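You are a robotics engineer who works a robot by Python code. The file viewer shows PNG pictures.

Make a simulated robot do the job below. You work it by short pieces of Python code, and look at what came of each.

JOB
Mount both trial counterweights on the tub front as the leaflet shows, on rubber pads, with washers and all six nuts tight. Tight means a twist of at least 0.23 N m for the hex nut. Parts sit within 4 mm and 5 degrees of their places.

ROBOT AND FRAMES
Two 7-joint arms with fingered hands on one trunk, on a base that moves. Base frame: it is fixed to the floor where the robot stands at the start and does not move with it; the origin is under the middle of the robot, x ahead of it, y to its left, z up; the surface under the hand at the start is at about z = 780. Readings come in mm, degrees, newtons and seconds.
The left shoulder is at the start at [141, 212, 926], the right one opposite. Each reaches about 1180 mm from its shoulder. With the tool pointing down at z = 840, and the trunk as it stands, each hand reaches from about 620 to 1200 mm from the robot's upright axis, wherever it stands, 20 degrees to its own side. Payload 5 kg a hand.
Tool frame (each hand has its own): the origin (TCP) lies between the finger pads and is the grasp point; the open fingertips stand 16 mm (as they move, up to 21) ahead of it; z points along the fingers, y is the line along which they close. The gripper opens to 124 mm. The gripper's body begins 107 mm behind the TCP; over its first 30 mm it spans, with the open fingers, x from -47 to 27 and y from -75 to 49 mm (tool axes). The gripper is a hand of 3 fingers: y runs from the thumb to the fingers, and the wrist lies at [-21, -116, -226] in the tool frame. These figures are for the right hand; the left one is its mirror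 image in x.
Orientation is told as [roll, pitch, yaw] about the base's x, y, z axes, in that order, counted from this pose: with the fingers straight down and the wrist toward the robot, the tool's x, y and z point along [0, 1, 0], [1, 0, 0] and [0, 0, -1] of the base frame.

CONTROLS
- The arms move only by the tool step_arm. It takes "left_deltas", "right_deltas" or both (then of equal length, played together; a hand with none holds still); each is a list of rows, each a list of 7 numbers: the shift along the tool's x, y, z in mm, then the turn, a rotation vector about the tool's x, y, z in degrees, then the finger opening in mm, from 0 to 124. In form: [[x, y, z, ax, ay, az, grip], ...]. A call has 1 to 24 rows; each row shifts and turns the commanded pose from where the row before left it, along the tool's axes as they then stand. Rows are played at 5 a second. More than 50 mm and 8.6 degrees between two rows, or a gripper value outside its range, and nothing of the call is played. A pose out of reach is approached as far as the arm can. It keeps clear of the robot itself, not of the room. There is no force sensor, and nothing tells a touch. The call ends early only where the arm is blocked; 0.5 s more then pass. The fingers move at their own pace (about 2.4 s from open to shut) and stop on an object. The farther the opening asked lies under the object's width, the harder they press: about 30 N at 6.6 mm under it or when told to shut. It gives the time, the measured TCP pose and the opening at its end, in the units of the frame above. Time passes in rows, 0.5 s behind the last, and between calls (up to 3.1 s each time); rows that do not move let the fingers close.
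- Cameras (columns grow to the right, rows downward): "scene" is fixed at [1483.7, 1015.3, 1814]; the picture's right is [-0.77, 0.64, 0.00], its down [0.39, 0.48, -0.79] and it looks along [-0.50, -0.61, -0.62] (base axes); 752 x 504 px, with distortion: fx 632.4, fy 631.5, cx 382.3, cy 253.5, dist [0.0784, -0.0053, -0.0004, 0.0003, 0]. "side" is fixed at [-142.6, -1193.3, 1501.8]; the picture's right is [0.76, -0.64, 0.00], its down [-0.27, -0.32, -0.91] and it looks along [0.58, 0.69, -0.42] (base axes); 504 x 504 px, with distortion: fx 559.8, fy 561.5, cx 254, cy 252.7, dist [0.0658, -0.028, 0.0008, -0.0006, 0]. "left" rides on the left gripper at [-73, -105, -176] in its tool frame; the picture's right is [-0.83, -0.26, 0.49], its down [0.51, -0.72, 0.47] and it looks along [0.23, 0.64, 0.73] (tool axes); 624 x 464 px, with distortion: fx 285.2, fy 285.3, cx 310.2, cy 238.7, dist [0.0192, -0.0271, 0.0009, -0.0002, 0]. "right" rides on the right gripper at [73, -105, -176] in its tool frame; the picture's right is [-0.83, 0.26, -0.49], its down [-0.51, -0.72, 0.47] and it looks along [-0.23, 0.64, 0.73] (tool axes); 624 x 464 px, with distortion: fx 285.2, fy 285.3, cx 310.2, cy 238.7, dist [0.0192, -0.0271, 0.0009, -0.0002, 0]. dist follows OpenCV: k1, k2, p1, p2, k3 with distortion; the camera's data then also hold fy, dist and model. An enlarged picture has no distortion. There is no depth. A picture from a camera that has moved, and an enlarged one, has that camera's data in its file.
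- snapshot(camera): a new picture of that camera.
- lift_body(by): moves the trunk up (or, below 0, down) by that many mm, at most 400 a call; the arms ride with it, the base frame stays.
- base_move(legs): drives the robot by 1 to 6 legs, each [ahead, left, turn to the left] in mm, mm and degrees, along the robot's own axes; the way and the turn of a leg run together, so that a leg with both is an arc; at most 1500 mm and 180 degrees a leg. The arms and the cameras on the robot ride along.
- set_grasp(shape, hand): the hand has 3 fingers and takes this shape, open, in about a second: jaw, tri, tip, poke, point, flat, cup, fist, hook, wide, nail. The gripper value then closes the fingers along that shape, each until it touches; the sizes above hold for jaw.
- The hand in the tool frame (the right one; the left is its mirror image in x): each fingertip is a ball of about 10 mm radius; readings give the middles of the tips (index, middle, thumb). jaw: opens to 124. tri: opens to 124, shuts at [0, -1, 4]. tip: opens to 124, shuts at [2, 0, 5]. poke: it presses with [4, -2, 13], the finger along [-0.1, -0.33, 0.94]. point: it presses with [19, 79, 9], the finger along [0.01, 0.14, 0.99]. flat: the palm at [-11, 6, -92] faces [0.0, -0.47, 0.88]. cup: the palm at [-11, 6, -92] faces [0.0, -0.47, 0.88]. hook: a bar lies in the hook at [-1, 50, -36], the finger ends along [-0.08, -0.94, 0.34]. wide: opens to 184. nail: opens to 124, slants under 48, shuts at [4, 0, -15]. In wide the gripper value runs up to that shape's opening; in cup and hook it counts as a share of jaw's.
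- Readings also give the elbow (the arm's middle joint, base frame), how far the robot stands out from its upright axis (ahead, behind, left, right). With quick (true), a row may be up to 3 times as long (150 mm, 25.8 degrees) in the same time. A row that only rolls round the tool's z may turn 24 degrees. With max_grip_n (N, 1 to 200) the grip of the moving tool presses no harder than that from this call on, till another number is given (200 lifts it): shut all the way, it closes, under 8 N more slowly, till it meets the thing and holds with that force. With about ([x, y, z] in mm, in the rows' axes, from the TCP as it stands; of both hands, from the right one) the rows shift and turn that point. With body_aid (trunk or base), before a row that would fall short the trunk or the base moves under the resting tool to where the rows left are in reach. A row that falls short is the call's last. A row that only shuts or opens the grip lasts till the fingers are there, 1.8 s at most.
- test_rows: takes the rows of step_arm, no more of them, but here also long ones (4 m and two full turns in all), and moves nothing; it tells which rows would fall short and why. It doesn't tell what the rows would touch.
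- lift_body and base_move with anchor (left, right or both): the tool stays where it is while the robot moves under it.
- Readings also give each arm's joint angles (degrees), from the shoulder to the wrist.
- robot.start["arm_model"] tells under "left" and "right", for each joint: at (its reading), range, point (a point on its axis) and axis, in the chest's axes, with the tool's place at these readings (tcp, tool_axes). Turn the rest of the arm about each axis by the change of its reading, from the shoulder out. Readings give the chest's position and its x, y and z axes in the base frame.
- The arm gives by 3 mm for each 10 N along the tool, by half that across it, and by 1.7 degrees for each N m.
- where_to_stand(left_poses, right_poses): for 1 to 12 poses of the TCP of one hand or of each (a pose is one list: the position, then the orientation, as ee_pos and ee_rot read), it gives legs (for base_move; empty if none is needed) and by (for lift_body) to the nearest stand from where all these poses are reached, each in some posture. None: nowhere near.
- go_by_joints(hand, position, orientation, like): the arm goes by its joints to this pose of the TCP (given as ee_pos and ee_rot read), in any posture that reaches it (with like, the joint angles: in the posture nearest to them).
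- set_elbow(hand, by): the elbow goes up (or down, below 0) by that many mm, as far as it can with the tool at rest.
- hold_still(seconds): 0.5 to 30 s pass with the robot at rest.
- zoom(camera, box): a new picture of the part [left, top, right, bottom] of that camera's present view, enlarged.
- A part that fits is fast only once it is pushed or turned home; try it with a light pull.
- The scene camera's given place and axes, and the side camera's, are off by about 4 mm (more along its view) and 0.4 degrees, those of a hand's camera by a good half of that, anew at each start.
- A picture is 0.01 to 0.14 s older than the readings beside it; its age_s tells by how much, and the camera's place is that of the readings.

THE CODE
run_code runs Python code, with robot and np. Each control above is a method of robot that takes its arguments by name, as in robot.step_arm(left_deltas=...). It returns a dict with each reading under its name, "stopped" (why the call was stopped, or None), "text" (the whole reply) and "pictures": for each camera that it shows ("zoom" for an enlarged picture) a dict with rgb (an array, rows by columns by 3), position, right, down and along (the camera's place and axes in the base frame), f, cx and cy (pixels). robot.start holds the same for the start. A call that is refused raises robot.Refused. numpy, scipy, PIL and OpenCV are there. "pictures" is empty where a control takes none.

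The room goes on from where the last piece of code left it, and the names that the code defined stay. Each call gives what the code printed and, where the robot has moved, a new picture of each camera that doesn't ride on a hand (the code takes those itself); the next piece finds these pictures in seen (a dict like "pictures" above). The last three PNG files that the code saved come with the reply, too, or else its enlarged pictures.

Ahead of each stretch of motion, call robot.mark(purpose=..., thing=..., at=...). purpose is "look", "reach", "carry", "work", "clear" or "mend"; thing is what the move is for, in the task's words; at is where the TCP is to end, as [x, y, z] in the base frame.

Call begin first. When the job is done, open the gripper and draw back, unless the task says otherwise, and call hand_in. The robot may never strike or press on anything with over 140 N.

Request:
begin()

```text
The code runs in /workdir/runs/start0.
t: 0.0
left_ee_pos: [784.1, 131.2, 1066.6]
left_ee_rot: [0.1, 0.0, 0.0]
left_grip_width: 123.9
left_shape: jaw
left_fingertips: [[-9.2, 70.5, 4.5], [15.6, 71.9, 4.8], [0.0, -72.5, 1.9]]
left_joint angles: [139.2, 33.2, -48.1, 100.4, 65.8, -115.2, 51.8]
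left_elbow: [553.6, 450.7, 985.0]
right_ee_pos: [625.9, -524.0, 1056.8]
right_ee_rot: [0.0, 0.0, 0.0]
right_grip_width: 123.5
right_shape: jaw
right_fingertips: [[9.0, 70.6, 3.8], [-16.5, 72.8, 4.4], [-0.4, -72.3, 3.1]]
right_joint angles: [51.5, 102.2, 29.0, 106.1, 99.9, -85.9, 21.8]
right_elbow: [156.5, -674.5, 1047.5]
trunk travel left (down, up): [-125.0, 438.0]
robot x, y, heading: [0.1, 1.2, -0.1]
stands out: [880.0, 306.0, 547.0, 759.0]
chest position: [127.0, -0.1, 939.4]
chest axes: [[0.7178, 0.0, -0.6962], [0.0, 1.0, 0.0], [0.6962, 0.0, 0.7178]]
at 0 s; pictures: scene, side
```

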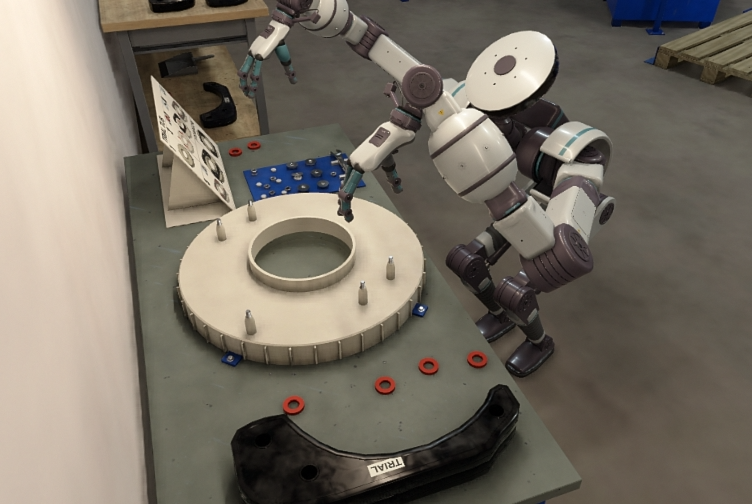

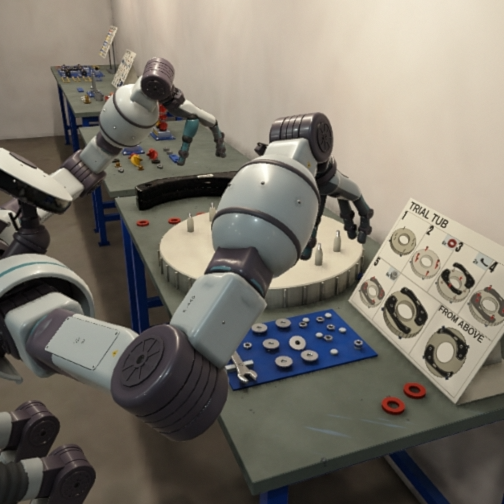

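```python
from PIL import Image
def save(pic,name):
    Image.fromarray(np.asarray(pic['rgb']).astype(np.uint8)).save(name)
r=robot.zoom(camera='side',box=[345,195,505,405]); save(r['pictures']['zoom'],'leaf.png')
print(r['text'])
print({k:v for k,v in r['pictures']['zoom'].items() if k!='rgb'}, r['pictures']['zoom']['rgb'].shape)
r=robot.snapshot(camera='left'); save(r['pictures']['left'],'l.png')
r=robot.snapshot(camera='right'); save(r['pictures']['right'],'r.png')
print(robot.start.keys())
print(robot.start['arm_model'])
```

```text
Traceback (most recent call last):
  File "code1", line 5, in <module>
    r=robot.zoom(camera='side',box=[345,195,505,405]); save(r['pictures']['zoom'],'leaf.png')
Refused: 505 is not a number from 0 to 504
at 0 s; pictures: none, as the robot has not moved
```

```python
from PIL import Image
def save(pic,name):
    Image.fromarray(np.asarray(pic['rgb']).astype(np.uint8)).save(name)
r=robot.zoom(camera='side',box=[344,195,504,405]); save(r['pictures']['zoom'],'leaf.png')
print(r['text'])
print({k:v for k,v in r['pictures']['zoom'].items() if k!='rgb'}, r['pictures']['zoom']['rgb'].shape)
r=robot.snapshot(camera='left'); save(r['pictures']['left'],'l.png')
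r=robot.snapshot(camera='right'); save(r['pictures']['right'],'r.png')
print(robot.start.keys())
print(robot.start['arm_model'])
```

```text
2.42 times; it has an f, cx and cy of its own
{'position': array([ -142.6, -1193.3,  1501.8]), 'right': array([ 0.7646, -0.6445,  0.    ]), 'down': array([-0.2712, -0.3217, -0.9072]), 'along': array([ 0.5847,  0.6937, -0.4207]), 'f': 1355.1, 'cx': -107.0, 'cy': 138.9, 'age_s': 0.038} (504, 504, 3)
dict_keys(['stopped', 'text', 't', 'left_ee_pos', 'left_ee_rot', 'left_grip_width', 'left_shape', 'left_fingertips', 'left_joint angles', 'left_elbow', 'right_ee_pos', 'right_ee_rot', 'right_grip_width', 'right_shape', 'right_fingertips', 'right_joint angles', 'right_elbow', 'trunk travel left (down, up)', 'robot x, y, heading', 'stands out', 'chest position', 'chest axes', 'pictures', 'arm_model'])
{'left': {'at': [139.22, 33.23, -48.12, 100.43, 65.79, -115.17, 51.84], 'range': [[-66.0, 170.0], [-23.0, 147.0], [-147.0, 147.0], [2.0, 144.0], [-164.0, 164.0], [-115.0, 115.0], [-172.0, 172.0]], 'point': [[20.0, 127.9, 0.0], [20.0, 211.7, 0.0], [98.4, 290.4, 90.9], [272.8, 451.6, 329.8], [243.3, 366.3, 444.3], [143.0, 152.6, 629.9], [197.4, 152.6, 621.4]], 'axis': [[0.0, -1.0, 0.0], [-0.7573, 0.0, 0.6531], [-0.5463, -0.5481, -0.6334], [0.8028, -0.5583, -0.2092], [0.3339, 0.7117, -0.6181], [-0.1213, -0.6178, -0.7769], [-0.988, 0.0, 0.1543]], 'slides': [False, False, False, False, False, False, False], 'tcp': [383.2, 131.2, 548.6], 'tool_axes': [[0.0, 1.0, 0.0001], [0.7179, 0.0, 0.6962], [0.6962, 0.0001, -0.7179]]}, 'right': {'at': [51.54, 102.22, 28.95, 106.1, 99.86, -85.94, 21.77], 'range': [[-66.0, 170.0], [-23.0, 147.0], [-147.0, 147.0], [2.0, 144.0], [-164.0, 164.0], [-115.0, 115.0], [-172.0, 172.0]], 'point': [[20.0, -128.0, 0.0], [20.0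, -211.7, 0.0], [-3.8, -352.0, 18.9], [-53.0, -675.6, 98.2], [-26.9, -656.1, 240.3], [37.0, -545.2, 511.9], [91.4, -545.2, 503.4]], 'axis': [[0.0, -1.0, 0.0], [-0.622, 0.0, -0.783], [-0.1657, -0.9773, 0.1317], [-0.9707, 0.1852, 0.153], [0.213, 0.3695, 0.9045], [0.0569, -0.9289, 0.366], [0.988, -0.0003, -0.1543]], 'slides': [False, False, False, False, False, False, False], 'tcp': [277.2, -523.9, 430.6], 'tool_axes': [[0.0004, 1.0, 0.0004], [0.7178, -0.0006, 0.6962], [0.6962, 0.0, -0.7178]]}}
at 0 s; pictures: leaf.png, l.png, r.png
```

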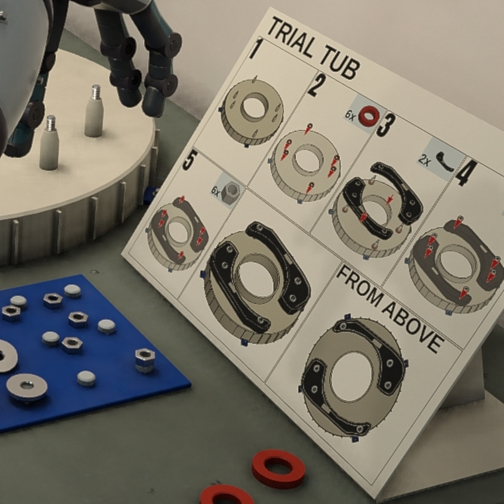

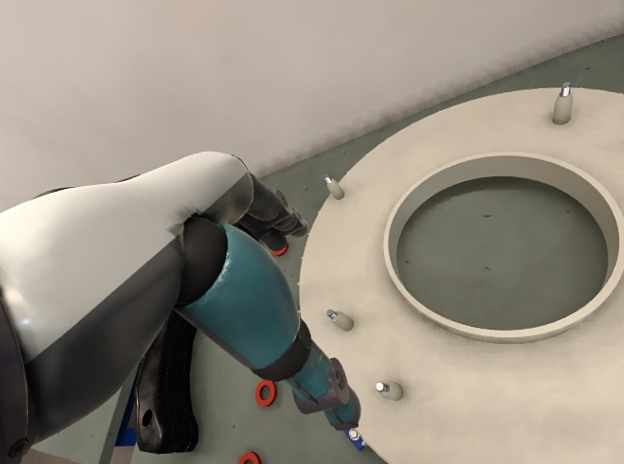

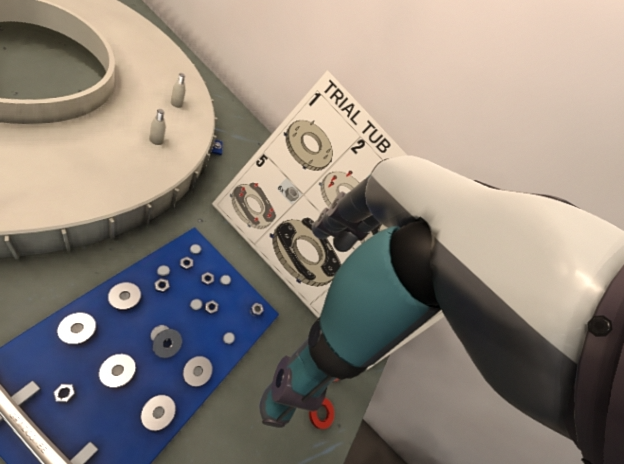

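```python
def Z(cam,box,name=None):
    r=robot.zoom(camera=cam,box=box); p=r['pictures']['zoom']
    if name: save(p,name)
    return p
def up(pic,name,s=2):
    im=Image.fromarray(np.asarray(pic['rgb']).astype(np.uint8)); im.resize((im.width*s,im.height*s),Image.LANCZOS).save(name)
p=Z('side',[380,210,464,294]); up(p,'a.png')
p=Z('side',[420,235,504,319]); up(p,'b.png')
p=Z('side',[400,300,484,384]); up(p,'c.png')
```

```text
at 0 s; pictures: a.png, b.png, c.png
```

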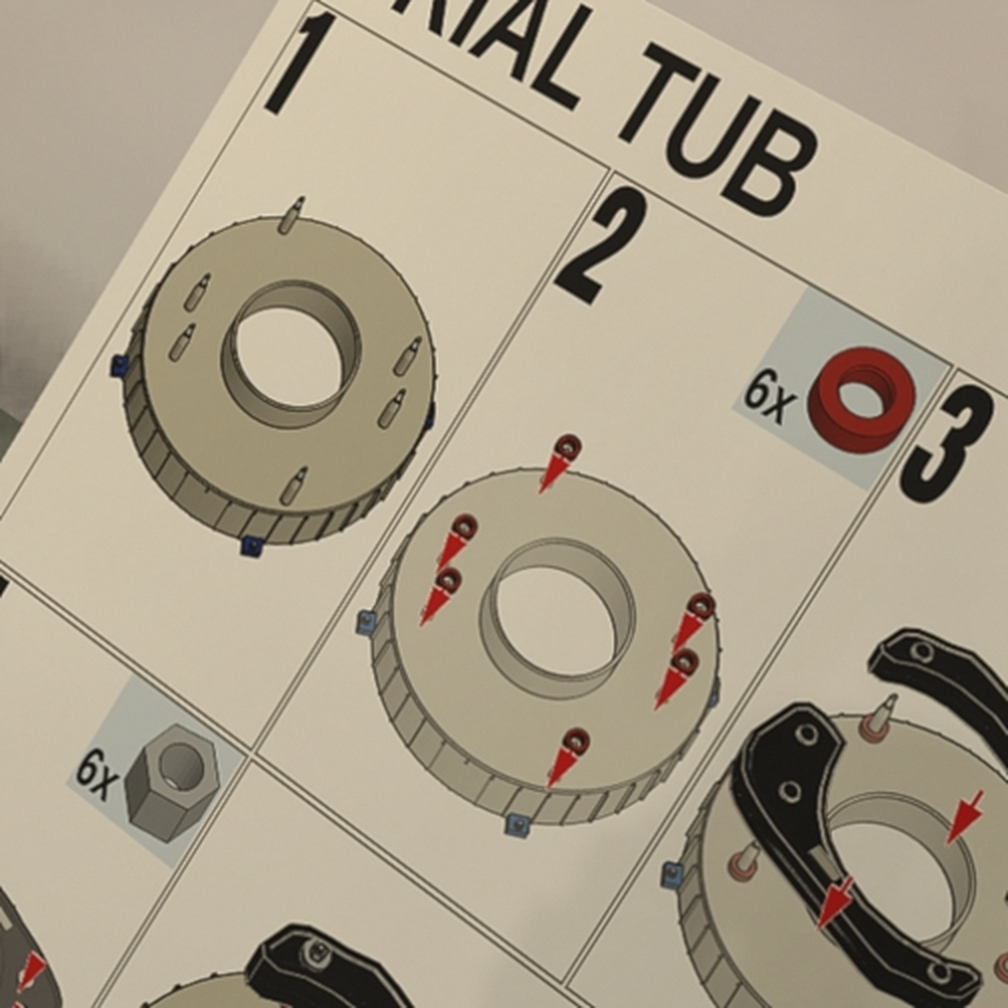

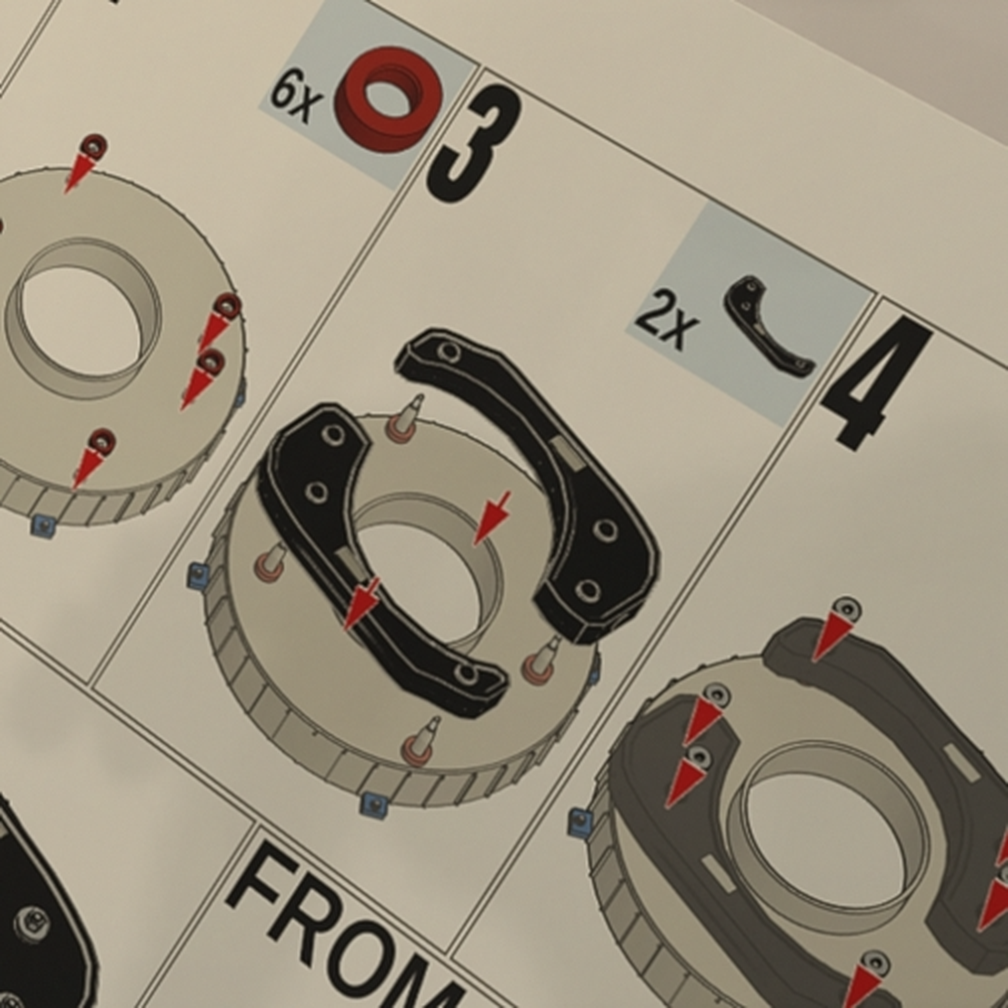

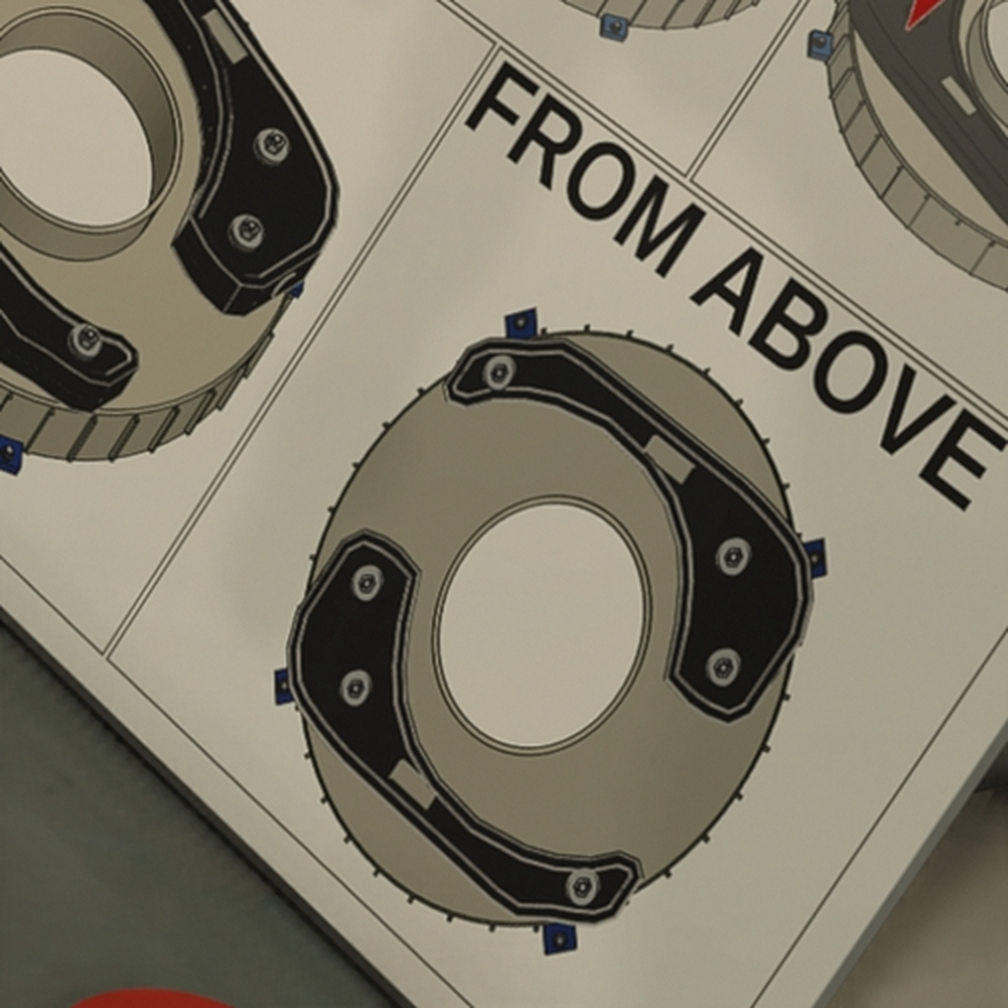

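```python
p=Z('side',[352,262,436,346]); up(p,'a.png')
p=Z('side',[220,280,390,410]); up(p,'b.png')
p=Z('scene',[100,0,300,150]); up(p,'c.png')
```

```text
at 0 s; pictures: a.png, b.png, c.png
```

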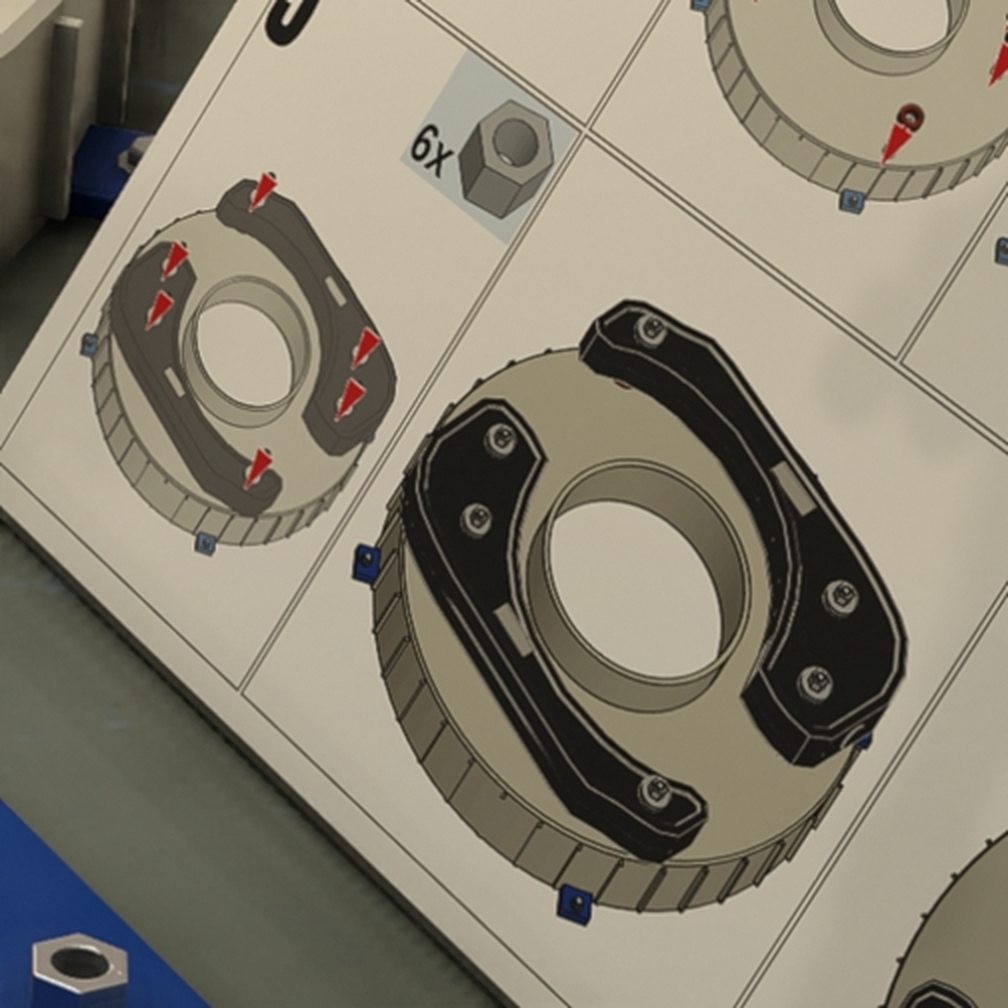

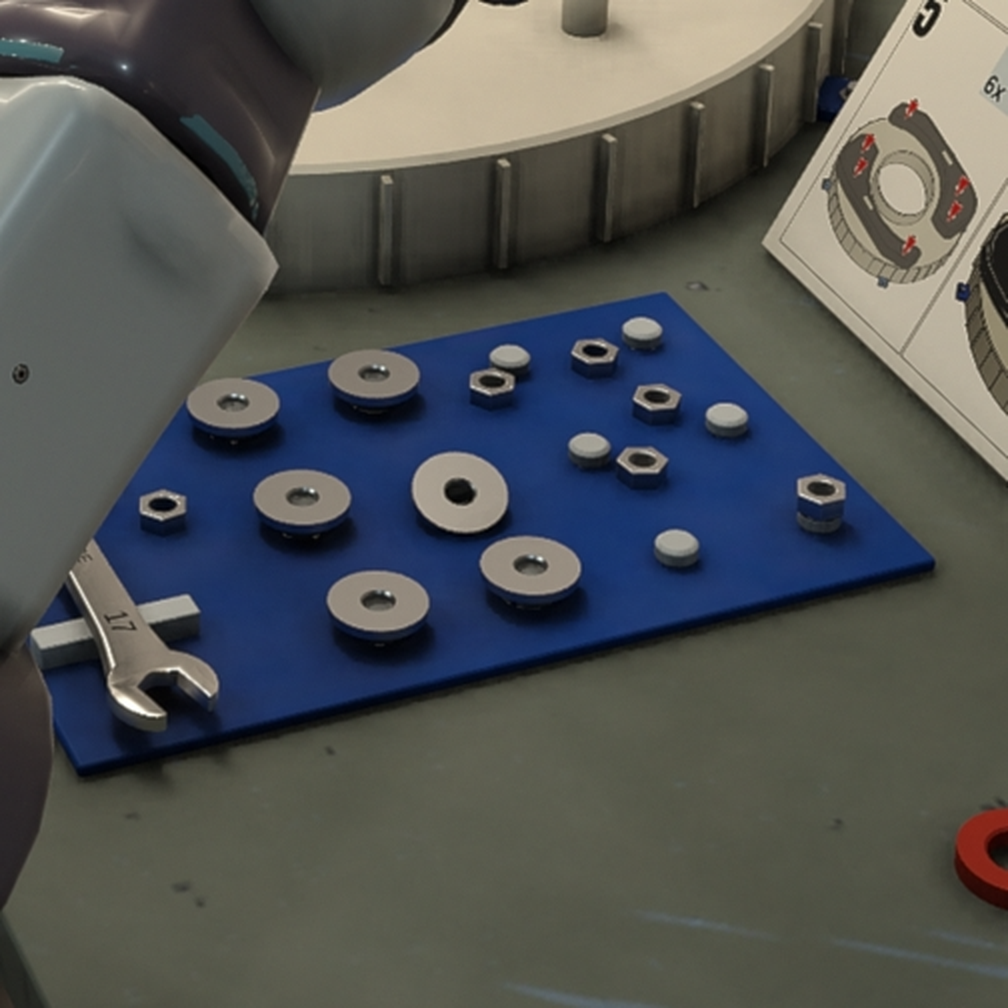

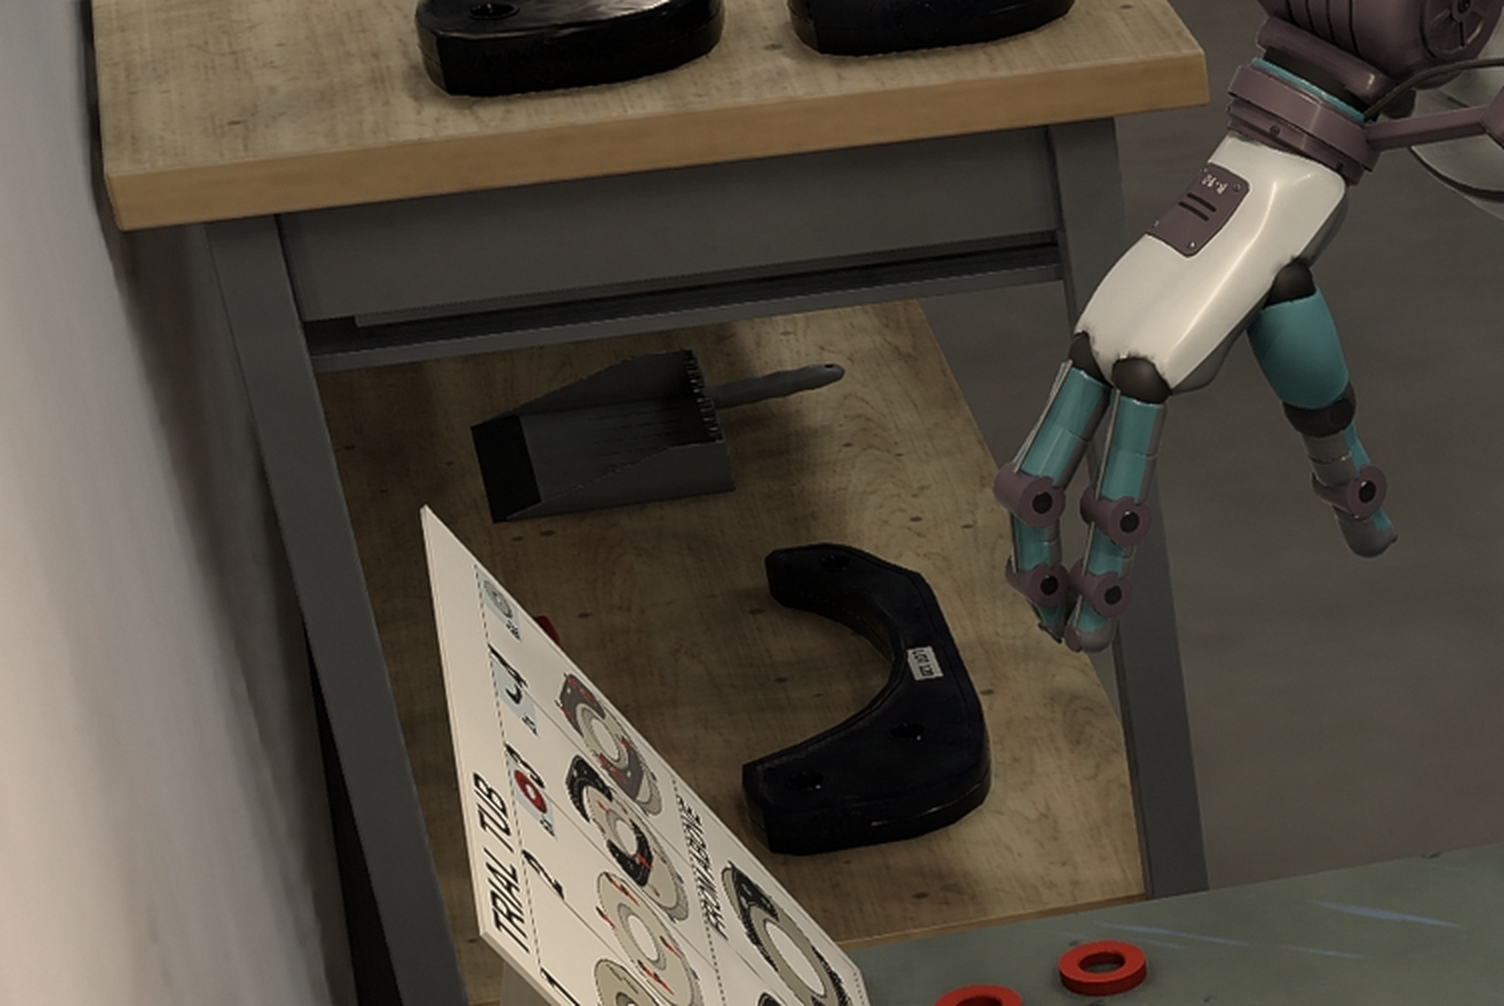

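```python
p=Z('scene',[220,340,540,504]); up(p,'a.png')
p=Z('side',[110,140,270,260]); up(p,'b.png')
p=Z('scene',[220,130,400,240]); up(p,'c.png')
```

```text
at 0 s; pictures: a.png, b.png, c.png
```

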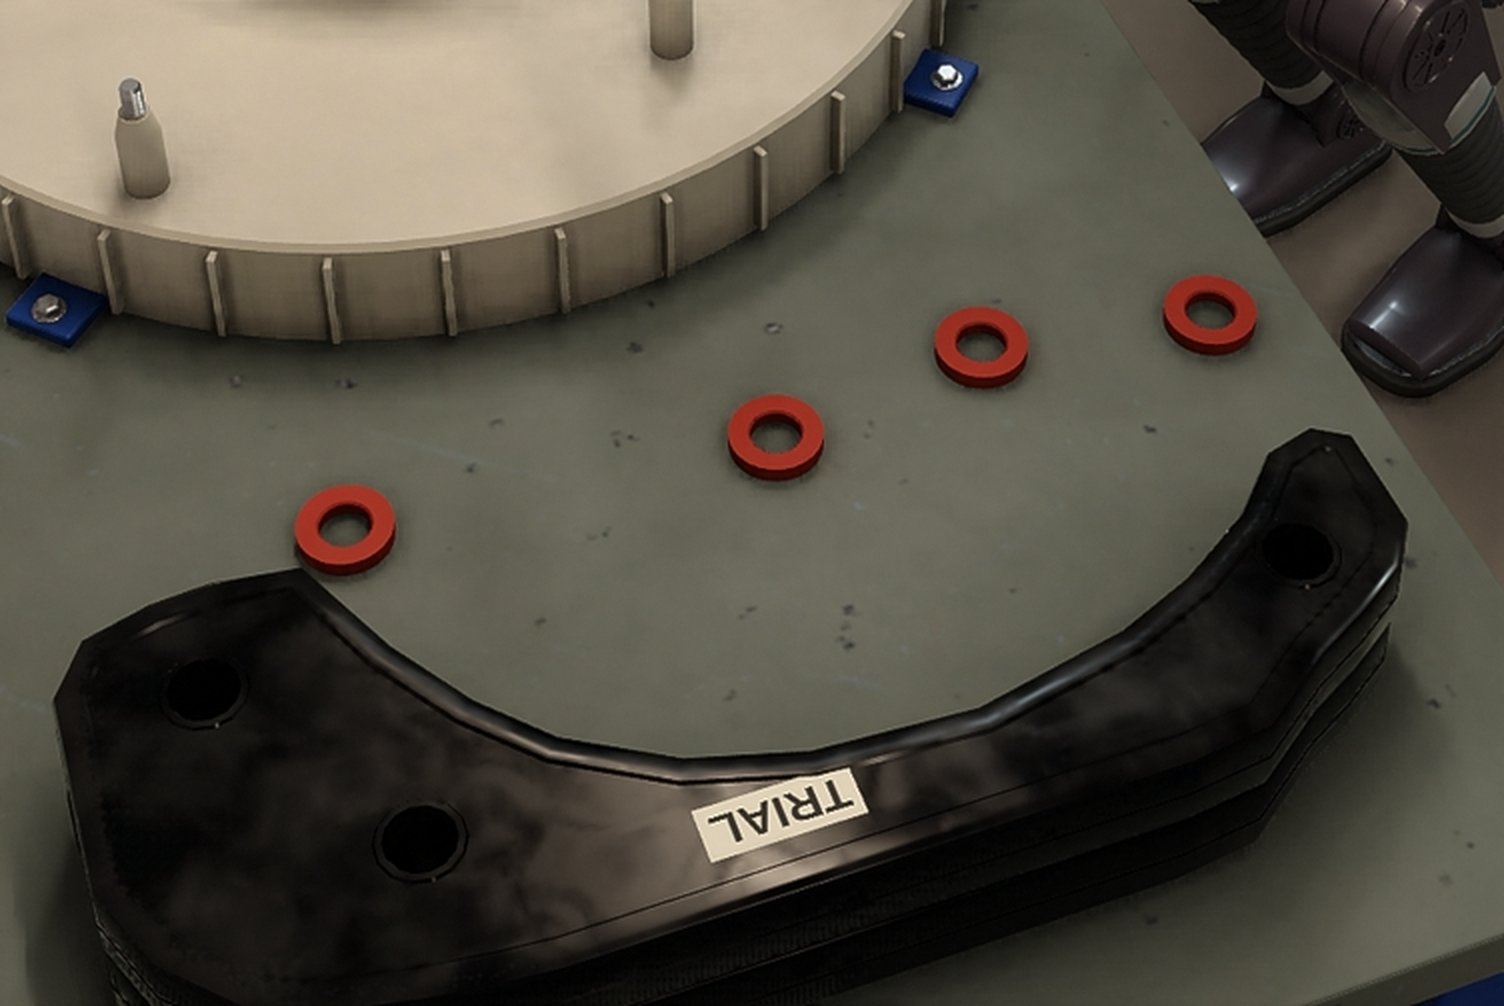

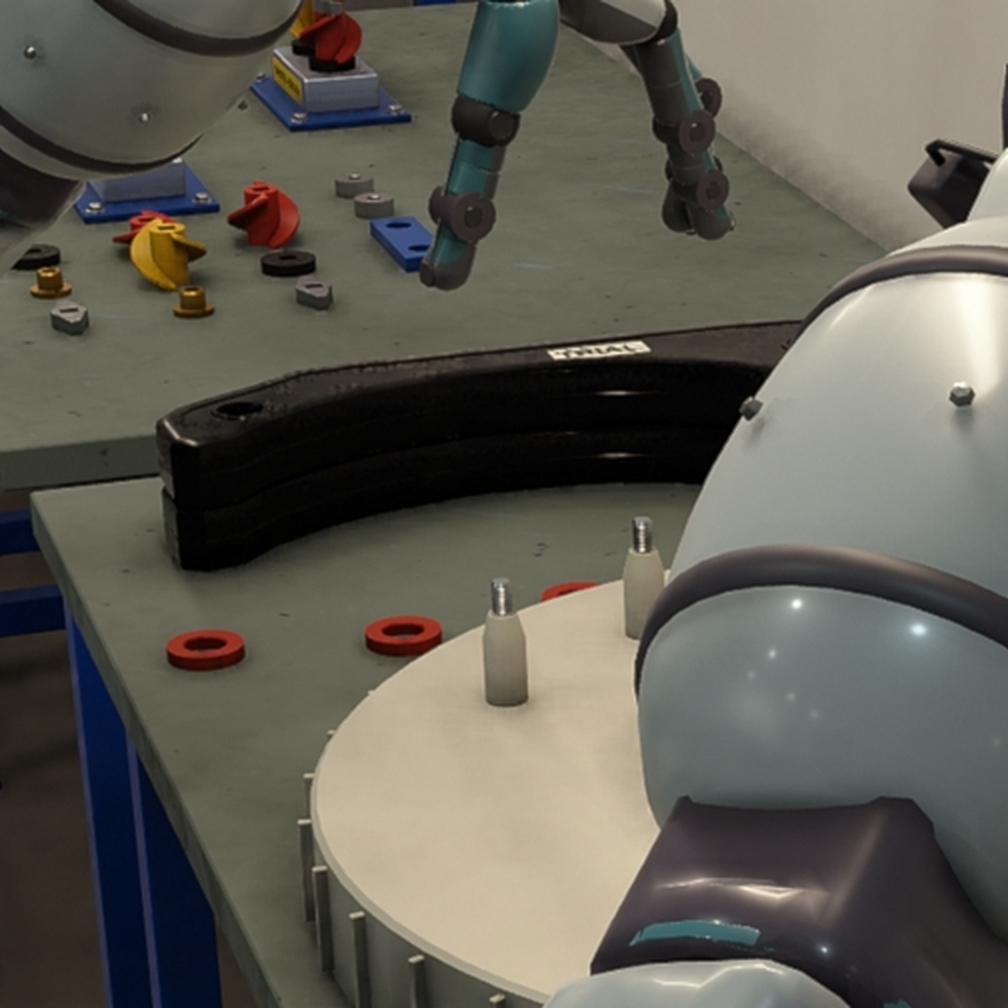

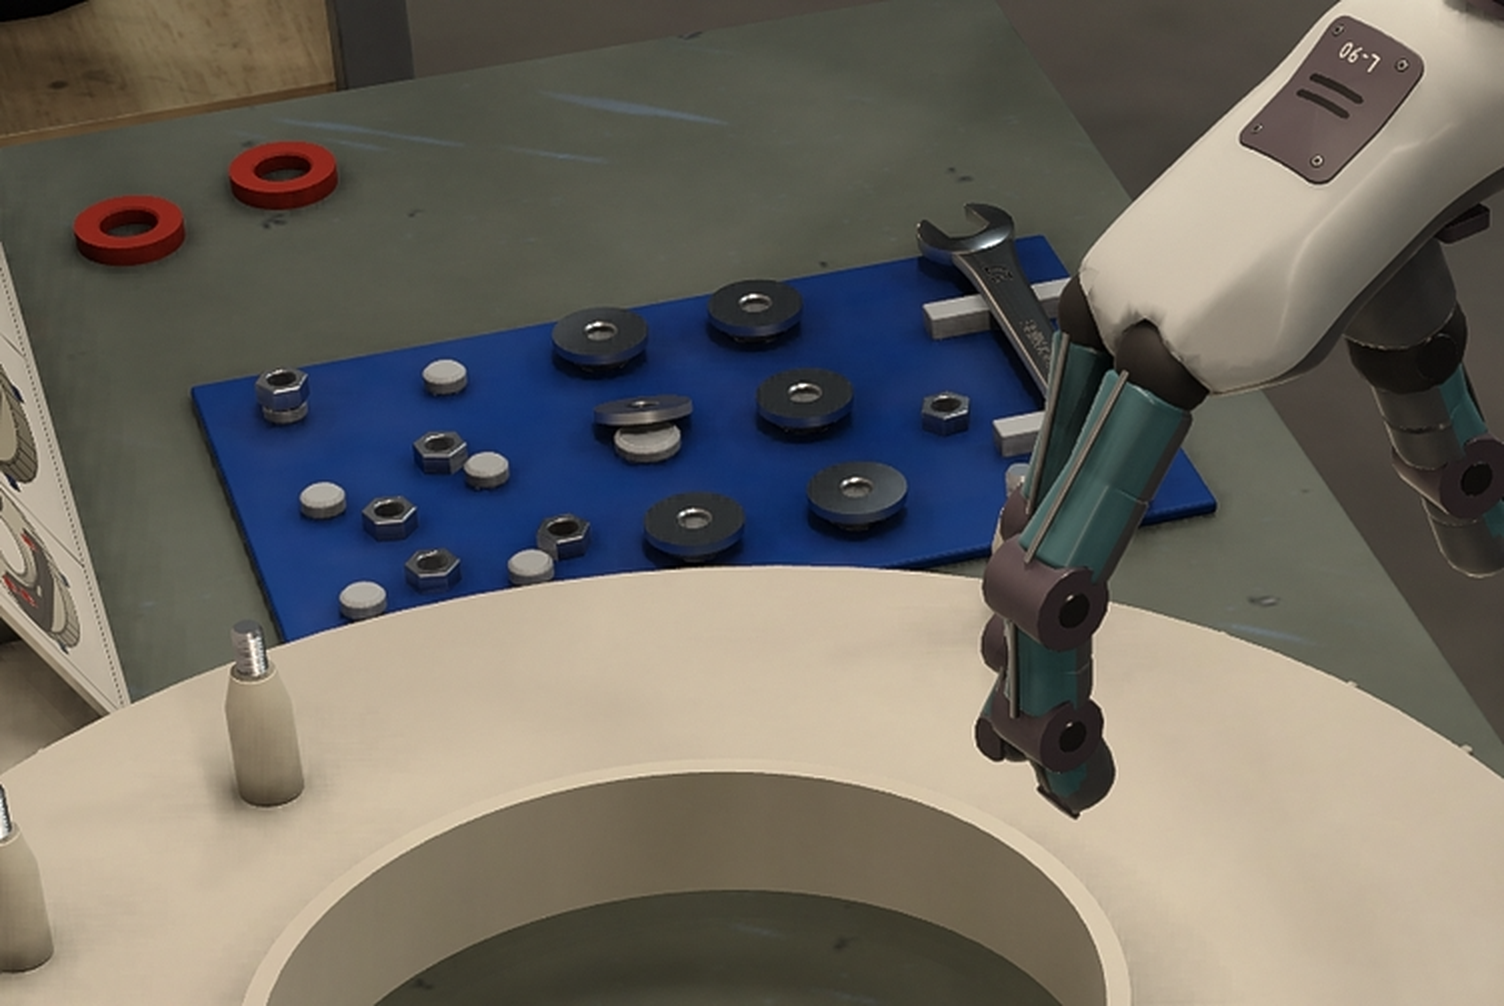

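```python
import cv2, time, pickle
from scipy.spatial.transform import Rotation as Rot
from scipy.optimize import least_squares
np.set_printoptions(precision=2,suppress=True,linewidth=160)
R0=np.array([[0,1,0],[1,0,0],[0,0,-1.]]).T
def rpy2R(r): return Rot.from_euler('xyz',r,degrees=True).as_matrix()@R0
def R2rpy(R): return Rot.from_matrix(R@R0.T).as_euler('xyz',degrees=True)
S0={c:robot.snapshot(camera=c)['pictures'][c] for c in ['scene','side','left','right']}
for c in S0: print(c,{k:v for k,v in S0[c].items() if k!='rgb'})
r=robot.snapshot(camera='left'); print(r.keys()); print(r['text'])
def camR(p):
    M=np.array([p['right'],p['down'],p['along']],float).T
    U,_,Vt=np.linalg.svd(M); return U@Vt
def ray0(p,uv):
    K=np.array([[p['f'],0,p['cx']],[0,p.get('fy',p['f']),p['cy']],[0,0,1.]])
    d=np.array(p.get('dist',[0]*5),float)
    x=cv2.undistortPoints(np.array([[uv]],float),K,d)[0,0]
    v=camR(p)@np.array([x[0],x[1],1]); return np.array(p['position'],float),v/np.linalg.norm(v)
def onz0(p,uv,z):
    o,v=ray0(p,uv); return o+v*(z-o[2])/v[2]
def tri0(obs):
    A=np.zeros((3,3));b=np.zeros(3)
    for p,uv in obs:
        o,v=ray0(p,uv);M=np.eye(3)-np.outer(v,v);A+=M;b+=M@o
    X=np.linalg.solve(A,b)
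    return X,[np.linalg.norm(np.cross(X-ray0(p,uv)[0],ray0(p,uv)[1])) for p,uv in obs]
sc=S0['scene']
for n,uv in dict(p1=(293,404),p2=(385,384),p3=(428,365),p4=(477,358),p5=(235,152),p6=(254,145),tc1=(581,483),tc2=(338,124),tc3=(124,158),m1=(243,171),m2=(345,153),m3=(366,185)).items():
    print(n,onz0(sc,uv,785))
print(tri0([(sc,(250,311)),(S0['left'],(328,179))]))
print(tri0([(sc,(219,220)),(S0['right'],(182,75)),(S0['side'],(337,231))]))
print(tri0([(sc,(250,202)),(S0['right'],(161,111)),(S0['side'],(318,244))]))
print(tri0([(sc,(391,257)),(S0['left'],(381,386)),(S0['side'],(189,212))]))
print(tri0([(sc,(363,282)),(S0['left'],(330,313)),(S0['side'],(212,203))]))
```

```text
scene {'position': array([1483.7, 1015.3, 1814. ]), 'right': array([-0.77,  0.64,  0.  ]), 'down': array([ 0.39,  0.48, -0.79]), 'along': array([-0.5 , -0.61, -0.62]), 'f': 632.4, 'cx': 382.3, 'cy': 253.5, 'fy': 631.5, 'dist': array([ 0.08, -0.01, -0.  ,  0.  ,  0.  ]), 'model': 'radial', 'age_s': 0.038}
side {'position': array([ -142.6, -1193.3,  1501.8]), 'right': array([ 0.76, -0.64,  0.  ]), 'down': array([-0.27, -0.32, -0.91]), 'along': array([ 0.58,  0.69, -0.42]), 'f': 559.8, 'cx': 254.0, 'cy': 252.7, 'fy': 561.5, 'dist': array([ 0.07, -0.03,  0.  , -0.  ,  0.  ]), 'model': 'radial', 'age_s': 0.038}
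left {'position': array([ 679. ,   58.9, 1243. ]), 'right': array([-0.26, -0.83, -0.49]), 'down': array([-0.72,  0.51, -0.47]), 'along': array([ 0.64,  0.23, -0.73]), 'f': 285.2, 'cx': 310.2, 'cy': 238.7, 'fy': 285.3, 'dist': array([ 0.02, -0.03,  0.  , -0.  ,  0.  ]), 'model': 'radial', 'age_s': 0.024}
right {'position': array([ 521.8, -452.2, 1232.5]), 'right': array([ 0.26, -0.83,  0.49]), 'down': array([-0.72, -0.51, -0.47]), 'along': array([ 0.64, -0.23, -0.73]), 'f': 285.2, 'cx': 310.2, 'cy': 238.7, 'fy': 285.3, 'dist': array([ 0.02, -0.03,  0.  , -0.  ,  0.  ]), 'model': 'radial', 'age_s': 0.02}
dict_keys(['stopped', 'text', 'taken', 'pictures'])
taken
p1 [1103.4   272.27  785.  ]
p2 [928.45 350.87 785.  ]
p3 [824.18 369.45 785.  ]
p4 [728.61 421.89 785.  ]
p5 [ 684.37 -711.58  785.  ]
p6 [ 612.05 -713.87  785.  ]
tc1 [801.32 742.88 785.  ]
tc2 [ 304.49 -660.28  785.  ]
tc3 [ 976.88 -895.53  785.  ]
m1 [ 724.85 -589.76  785.  ]
m2 [ 409.38 -479.58  785.  ]
m3 [ 478.02 -281.96  785.  ]
(array([1082.16,   96.19,  899.11]), [np.float64(1.0315092787998839), np.float64(1.0315092787997786)])
(array([ 973.07, -239.37,  899.94]), [np.float64(1.7294038337519912), np.float64(5.117995468127228), np.float64(6.720572220636937)])
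(array([ 871.54, -264.91,  897.86]), [np.float64(1.245898001154175), np.float64(6.0308889864997), np.float64(7.189346790662907)])
(array([739.1 , 148.57, 900.38]), [np.float64(3.126551291416878), np.float64(4.212842552444525), np.float64(6.689920158635801)])
(array([843.3 , 175.87, 899.02]), [np.float64(3.0222302967852595), np.float64(3.895140932922667), np.float64(5.958436916750909)])
at 0 s; pictures: none, as the robot has not moved
```

```python
lib=r'''
import numpy as np, cv2, pickle
from PIL import Image
from scipy.spatial.transform import Rotation as Rot, Slerp
from scipy.optimize import least_squares
from scipy.ndimage import map_coordinates, gaussian_filter, gaussian_filter1d
SIZE={'scene':(752,504),'side':(504,504),'left':(624,464),'right':(624,464)}
def campose(p,cal=None):
    d=(cal or CAL)[p['cam']]
    R=camR(p); o=np.array(p['position'],float)
    return o+R@d[:3], R@Rot.from_rotvec(np.radians(d[3:6])).as_matrix()
def proj(p,X,cal=None):
    o,R=campose(p,cal); X=np.asarray(X,float); Y=(X-o)@R
    x=Y[...,0]/Y[...,2]; y=Y[...,1]/Y[...,2]
    if 'dist' in p:
        k1,k2,p1,p2,k3=p['dist']; r2=x*x+y*y; s=1+k1*r2+k2*r2**2+k3*r2**3
        x,y=x*s+2*p1*x*y+p2*(r2+2*x*x), y*s+p1*(r2+2*y*y)+2*p2*x*y
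    return np.stack([p['f']*x+p['cx'],p.get('fy',p['f'])*y+p['cy']],-1)
def norm_xy(p,uv):
    uv=np.asarray(uv,float)
    if 'dist' in p:
        K=np.array([[p['f'],0,p['cx']],[0,p.get('fy',p['f']),p['cy']],[0,0,1.]])
        return cv2.undistortPoints(uv.reshape(-1,1,2),K,np.array(p['dist'],float)).reshape(uv.shape)
    return np.stack([(uv[...,0]-p['cx'])/p['f'],(uv[...,1]-p['cy'])/p.get('fy',p['f'])],-1)
def ray(p,uv,cal=None):
    o,R=campose(p,cal); x=norm_xy(p,uv); v=np.concatenate([x,np.ones(x.shape[:-1]+(1,))],-1)@R.T
    return o,v/np.linalg.norm(v,axis=-1,keepdims=True)
def onz(p,uv,z):
    o,v=ray(p,uv); return o+v*((z-o[2])/v[...,2])[...,None]
def tri(obs):
    A=np.zeros((3,3));b=np.zeros(3);rs=[ray(p,uv) for p,uv in obs]
    for o,v in rs:
        M=np.eye(3)-np.outer(v,v);A+=M;b+=M@o
    X=np.linalg.solve(A,b)
    return X,np.array([np.linalg.norm(np.cross(X-o,v)) for o,v in rs])
def snap(cam):
    p=dict(robot.snapshot(camera=cam)['pictures'][cam]); p['cam']=cam; p['stop']=STOP[0]; LAST[cam]=p; return p
def base_pic(cam):
    if cam not in LAST or LAST[cam]['stop']!=STOP[0]: snap(cam)
    return LAST[cam]
def zoom(cam,box):
    p=dict(robot.zoom(camera=cam,box=[int(b) for b in box])['pictures']['zoom']); p['cam']=cam; p['stop']=STOP[0]; return p
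def zat(cam,X,k=6):
    W,H=SIZE[cam]; u,v=proj(base_pic(cam),X); w=int(round(W/k)); h=int(round(H/k))
    l=int(np.clip(round(u-w/2),0,W-w)); t=int(np.clip(round(v-h/2),0,H-h))
    return zoom(cam,[l,t,l+w,t+h])
def crop(p,X,half_mm,out=500,curves=(),pts=(),gamma=1.0,uvs=(),label=None):
    o,R=campose(p); c=proj(p,X); s=p['f']/((np.asarray(X)-o)@R[:,2]); h=half_mm*s; k=out/(2*h)
    M=np.array([[k,0,out/2-k*c[0]],[0,k,out/2-k*c[1]]])
    im=cv2.warpAffine(np.asarray(p['rgb']).astype(np.uint8),M,(out,out),flags=cv2.INTER_CUBIC)
    if gamma!=1: im=(255*(im/255.)**gamma).astype(np.uint8)
    im=np.ascontiguousarray(im)
    T=lambda uv:(np.asarray(uv)*k+M[:,2])
    for cv in curves:
        for q in T(proj(p,cv)): cv2.circle(im,(int(q[0]*16),int(q[1]*16)),12,(0,255,0),-1,cv2.LINE_AA,4)
    for P in pts:
        q=T(proj(p,P)); cv2.drawMarker(im,(int(round(q[0])),int(round(q[1]))),(255,0,255),cv2.MARKER_CROSS,12,1)
    for q in uvs:
        q=T(q); cv2.circle(im,(int(q[0]*16),int(q[1]*16)),12,(255,255,0),-1,cv2.LINE_AA,4)
    if label: cv2.putText(im,label,(5,18),cv2.FONT_HERSHEY_SIMPLEX,0.6,(255,255,0),1,cv2.LINE_AA)
    return im
def sheet(ims,name,cols=3):
    h,w=ims[0].shape[:2]; rows=(len(ims)+cols-1)//cols; cols=min(cols,len(ims))
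    S=np.zeros((rows*h,cols*w,3),np.uint8)
    for i,m in enumerate(ims): S[i//cols*h:i//cols*h+h,i%cols*w:i%cols*w+w]=m
    Image.fromarray(S).save(name)
def circ(c,r,n=48,a0=0,a1=360,R=None):
    a=np.radians(np.linspace(a0,a1,n,endpoint=(a1-a0)<360)); P=np.stack([r*np.cos(a),r*np.sin(a),0*a],-1)
    if R is not None: P=P@R.T
    return np.asarray(c,float)+P
def chan(p,kind):
    key='_'+kind
    if key not in p:
        a=np.asarray(p['rgb']).astype(float)
        g={'R':lambda:a[...,0],'gray':lambda:a.mean(-1),'red':lambda:255*(a[...,0]-a[...,1])/(a[...,0]+a[...,1]+20),
           'blue':lambda:255*(a[...,2]-a[...,0])/(a[...,0]+a[...,2]+30),'log':lambda:60*np.log(a.mean(-1)+8)}[kind]()
        p[key]=gaussian_filter(g,0.8).astype(np.float32)
    return p[key]
def edges(p,P,kind,sign,w,thr=1.5,Nout=None):
    # P: ordered 3D curve; Nout: outward 3D offsets; sign=+1: brighter outside, -1: darker outside, 0: any
    uv=proj(p,P); t=np.gradient(uv,axis=0); n=np.stack([t[:,1],-t[:,0]],-1); n/=np.linalg.norm(n,axis=1,keepdims=True)+1e-9
    if Nout is None: Nout=P-P.mean(0)
    d=proj(p,P+0.01*Nout)-uv; n*=np.sign((d*n).sum(1))[:,None]
    s=np.arange(-w,w+.01,0.25); g=chan(p,kind); H,W=g.shape
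    Q=uv[:,None]+s[None,:,None]*n[:,None]
    prof=map_coordinates(g,[Q[...,1],Q[...,0]],order=1,mode='nearest')
    D=gaussian_filter1d(prof,3,axis=1,order=1,mode='nearest')*4
    D=np.abs(D) if sign==0 else D*sign
    i=(D*(1-0.3*(s/w)**2)).argmax(1); m=D[np.arange(len(i)),i]
    ok=(m>thr)&(i>0)&(i<len(s)-1)&(uv[:,0]>3)&(uv[:,1]>3)&(uv[:,0]<W-4)&(uv[:,1]<H-4)
    return uv+s[i][:,None]*n,n,ok
def fit(pics,model,x0,ws=(10,5,3),prior=None,thr=1.5):
    # model(x,p)-> list of (P,kind,sign[,Nout])
    x=np.array(x0,float)
    for w in ws:
        E=[[edges(p,c[0],c[1],c[2],w,thr,c[3] if len(c)>3 else None) for c in model(x,p)] for p in pics]
        def res(y):
            r=[((proj(p,c[0])-e[0])*e[1]).sum(1)[e[2]] for p,Ep in zip(pics,E) for c,e in zip(model(y,p),Ep)]
            if prior is not None: r.append((y-np.array(x0))/np.array(prior,float))
            return np.concatenate(r)
        s=least_squares(res,x,loss='cauchy',f_scale=max(0.6,w/5)); x=s.x
    r=s.fun
    return x,dict(n=len(r),inl=int((abs(r)<1).sum()),med=round(float(np.median(abs(r))),2),uv=[np.concatenate([e[0][e[2]] for e in Ep]) for Ep in E])
'''
open('lib1.py','w').write(lib); exec(lib)
CAL={c:np.zeros(6) for c in SIZE}; LAST={}; STOP=[0]
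STUD={'S1':[1082,96,900],'S2':[973,-239,900],'S3':[872,-265,900],'S4':[739,149,900],'S5':[843,176,900],'S6':[632,-186,900]}
ims=[]
for c,n in [('left','S4'),('left','S5'),('left','S1'),('left','S2'),('right','S3'),('right','S2'),('scene','S1'),('scene','S4'),('side','S4')]:
    X=np.array(STUD[n])-[0,0,25]; p=zat(c,X); ims.append(crop(p,X,45,label=c+n,pts=[STUD[n]]))
sheet(ims,'a.png')
p=zoom('right',[130,220,290,360]); up(p,'b.png')
p=zoom('right',[0,260,230,464]); up(p,'c.png')
```

```text
at 0 s; pictures: a.png, b.png, c.png
```

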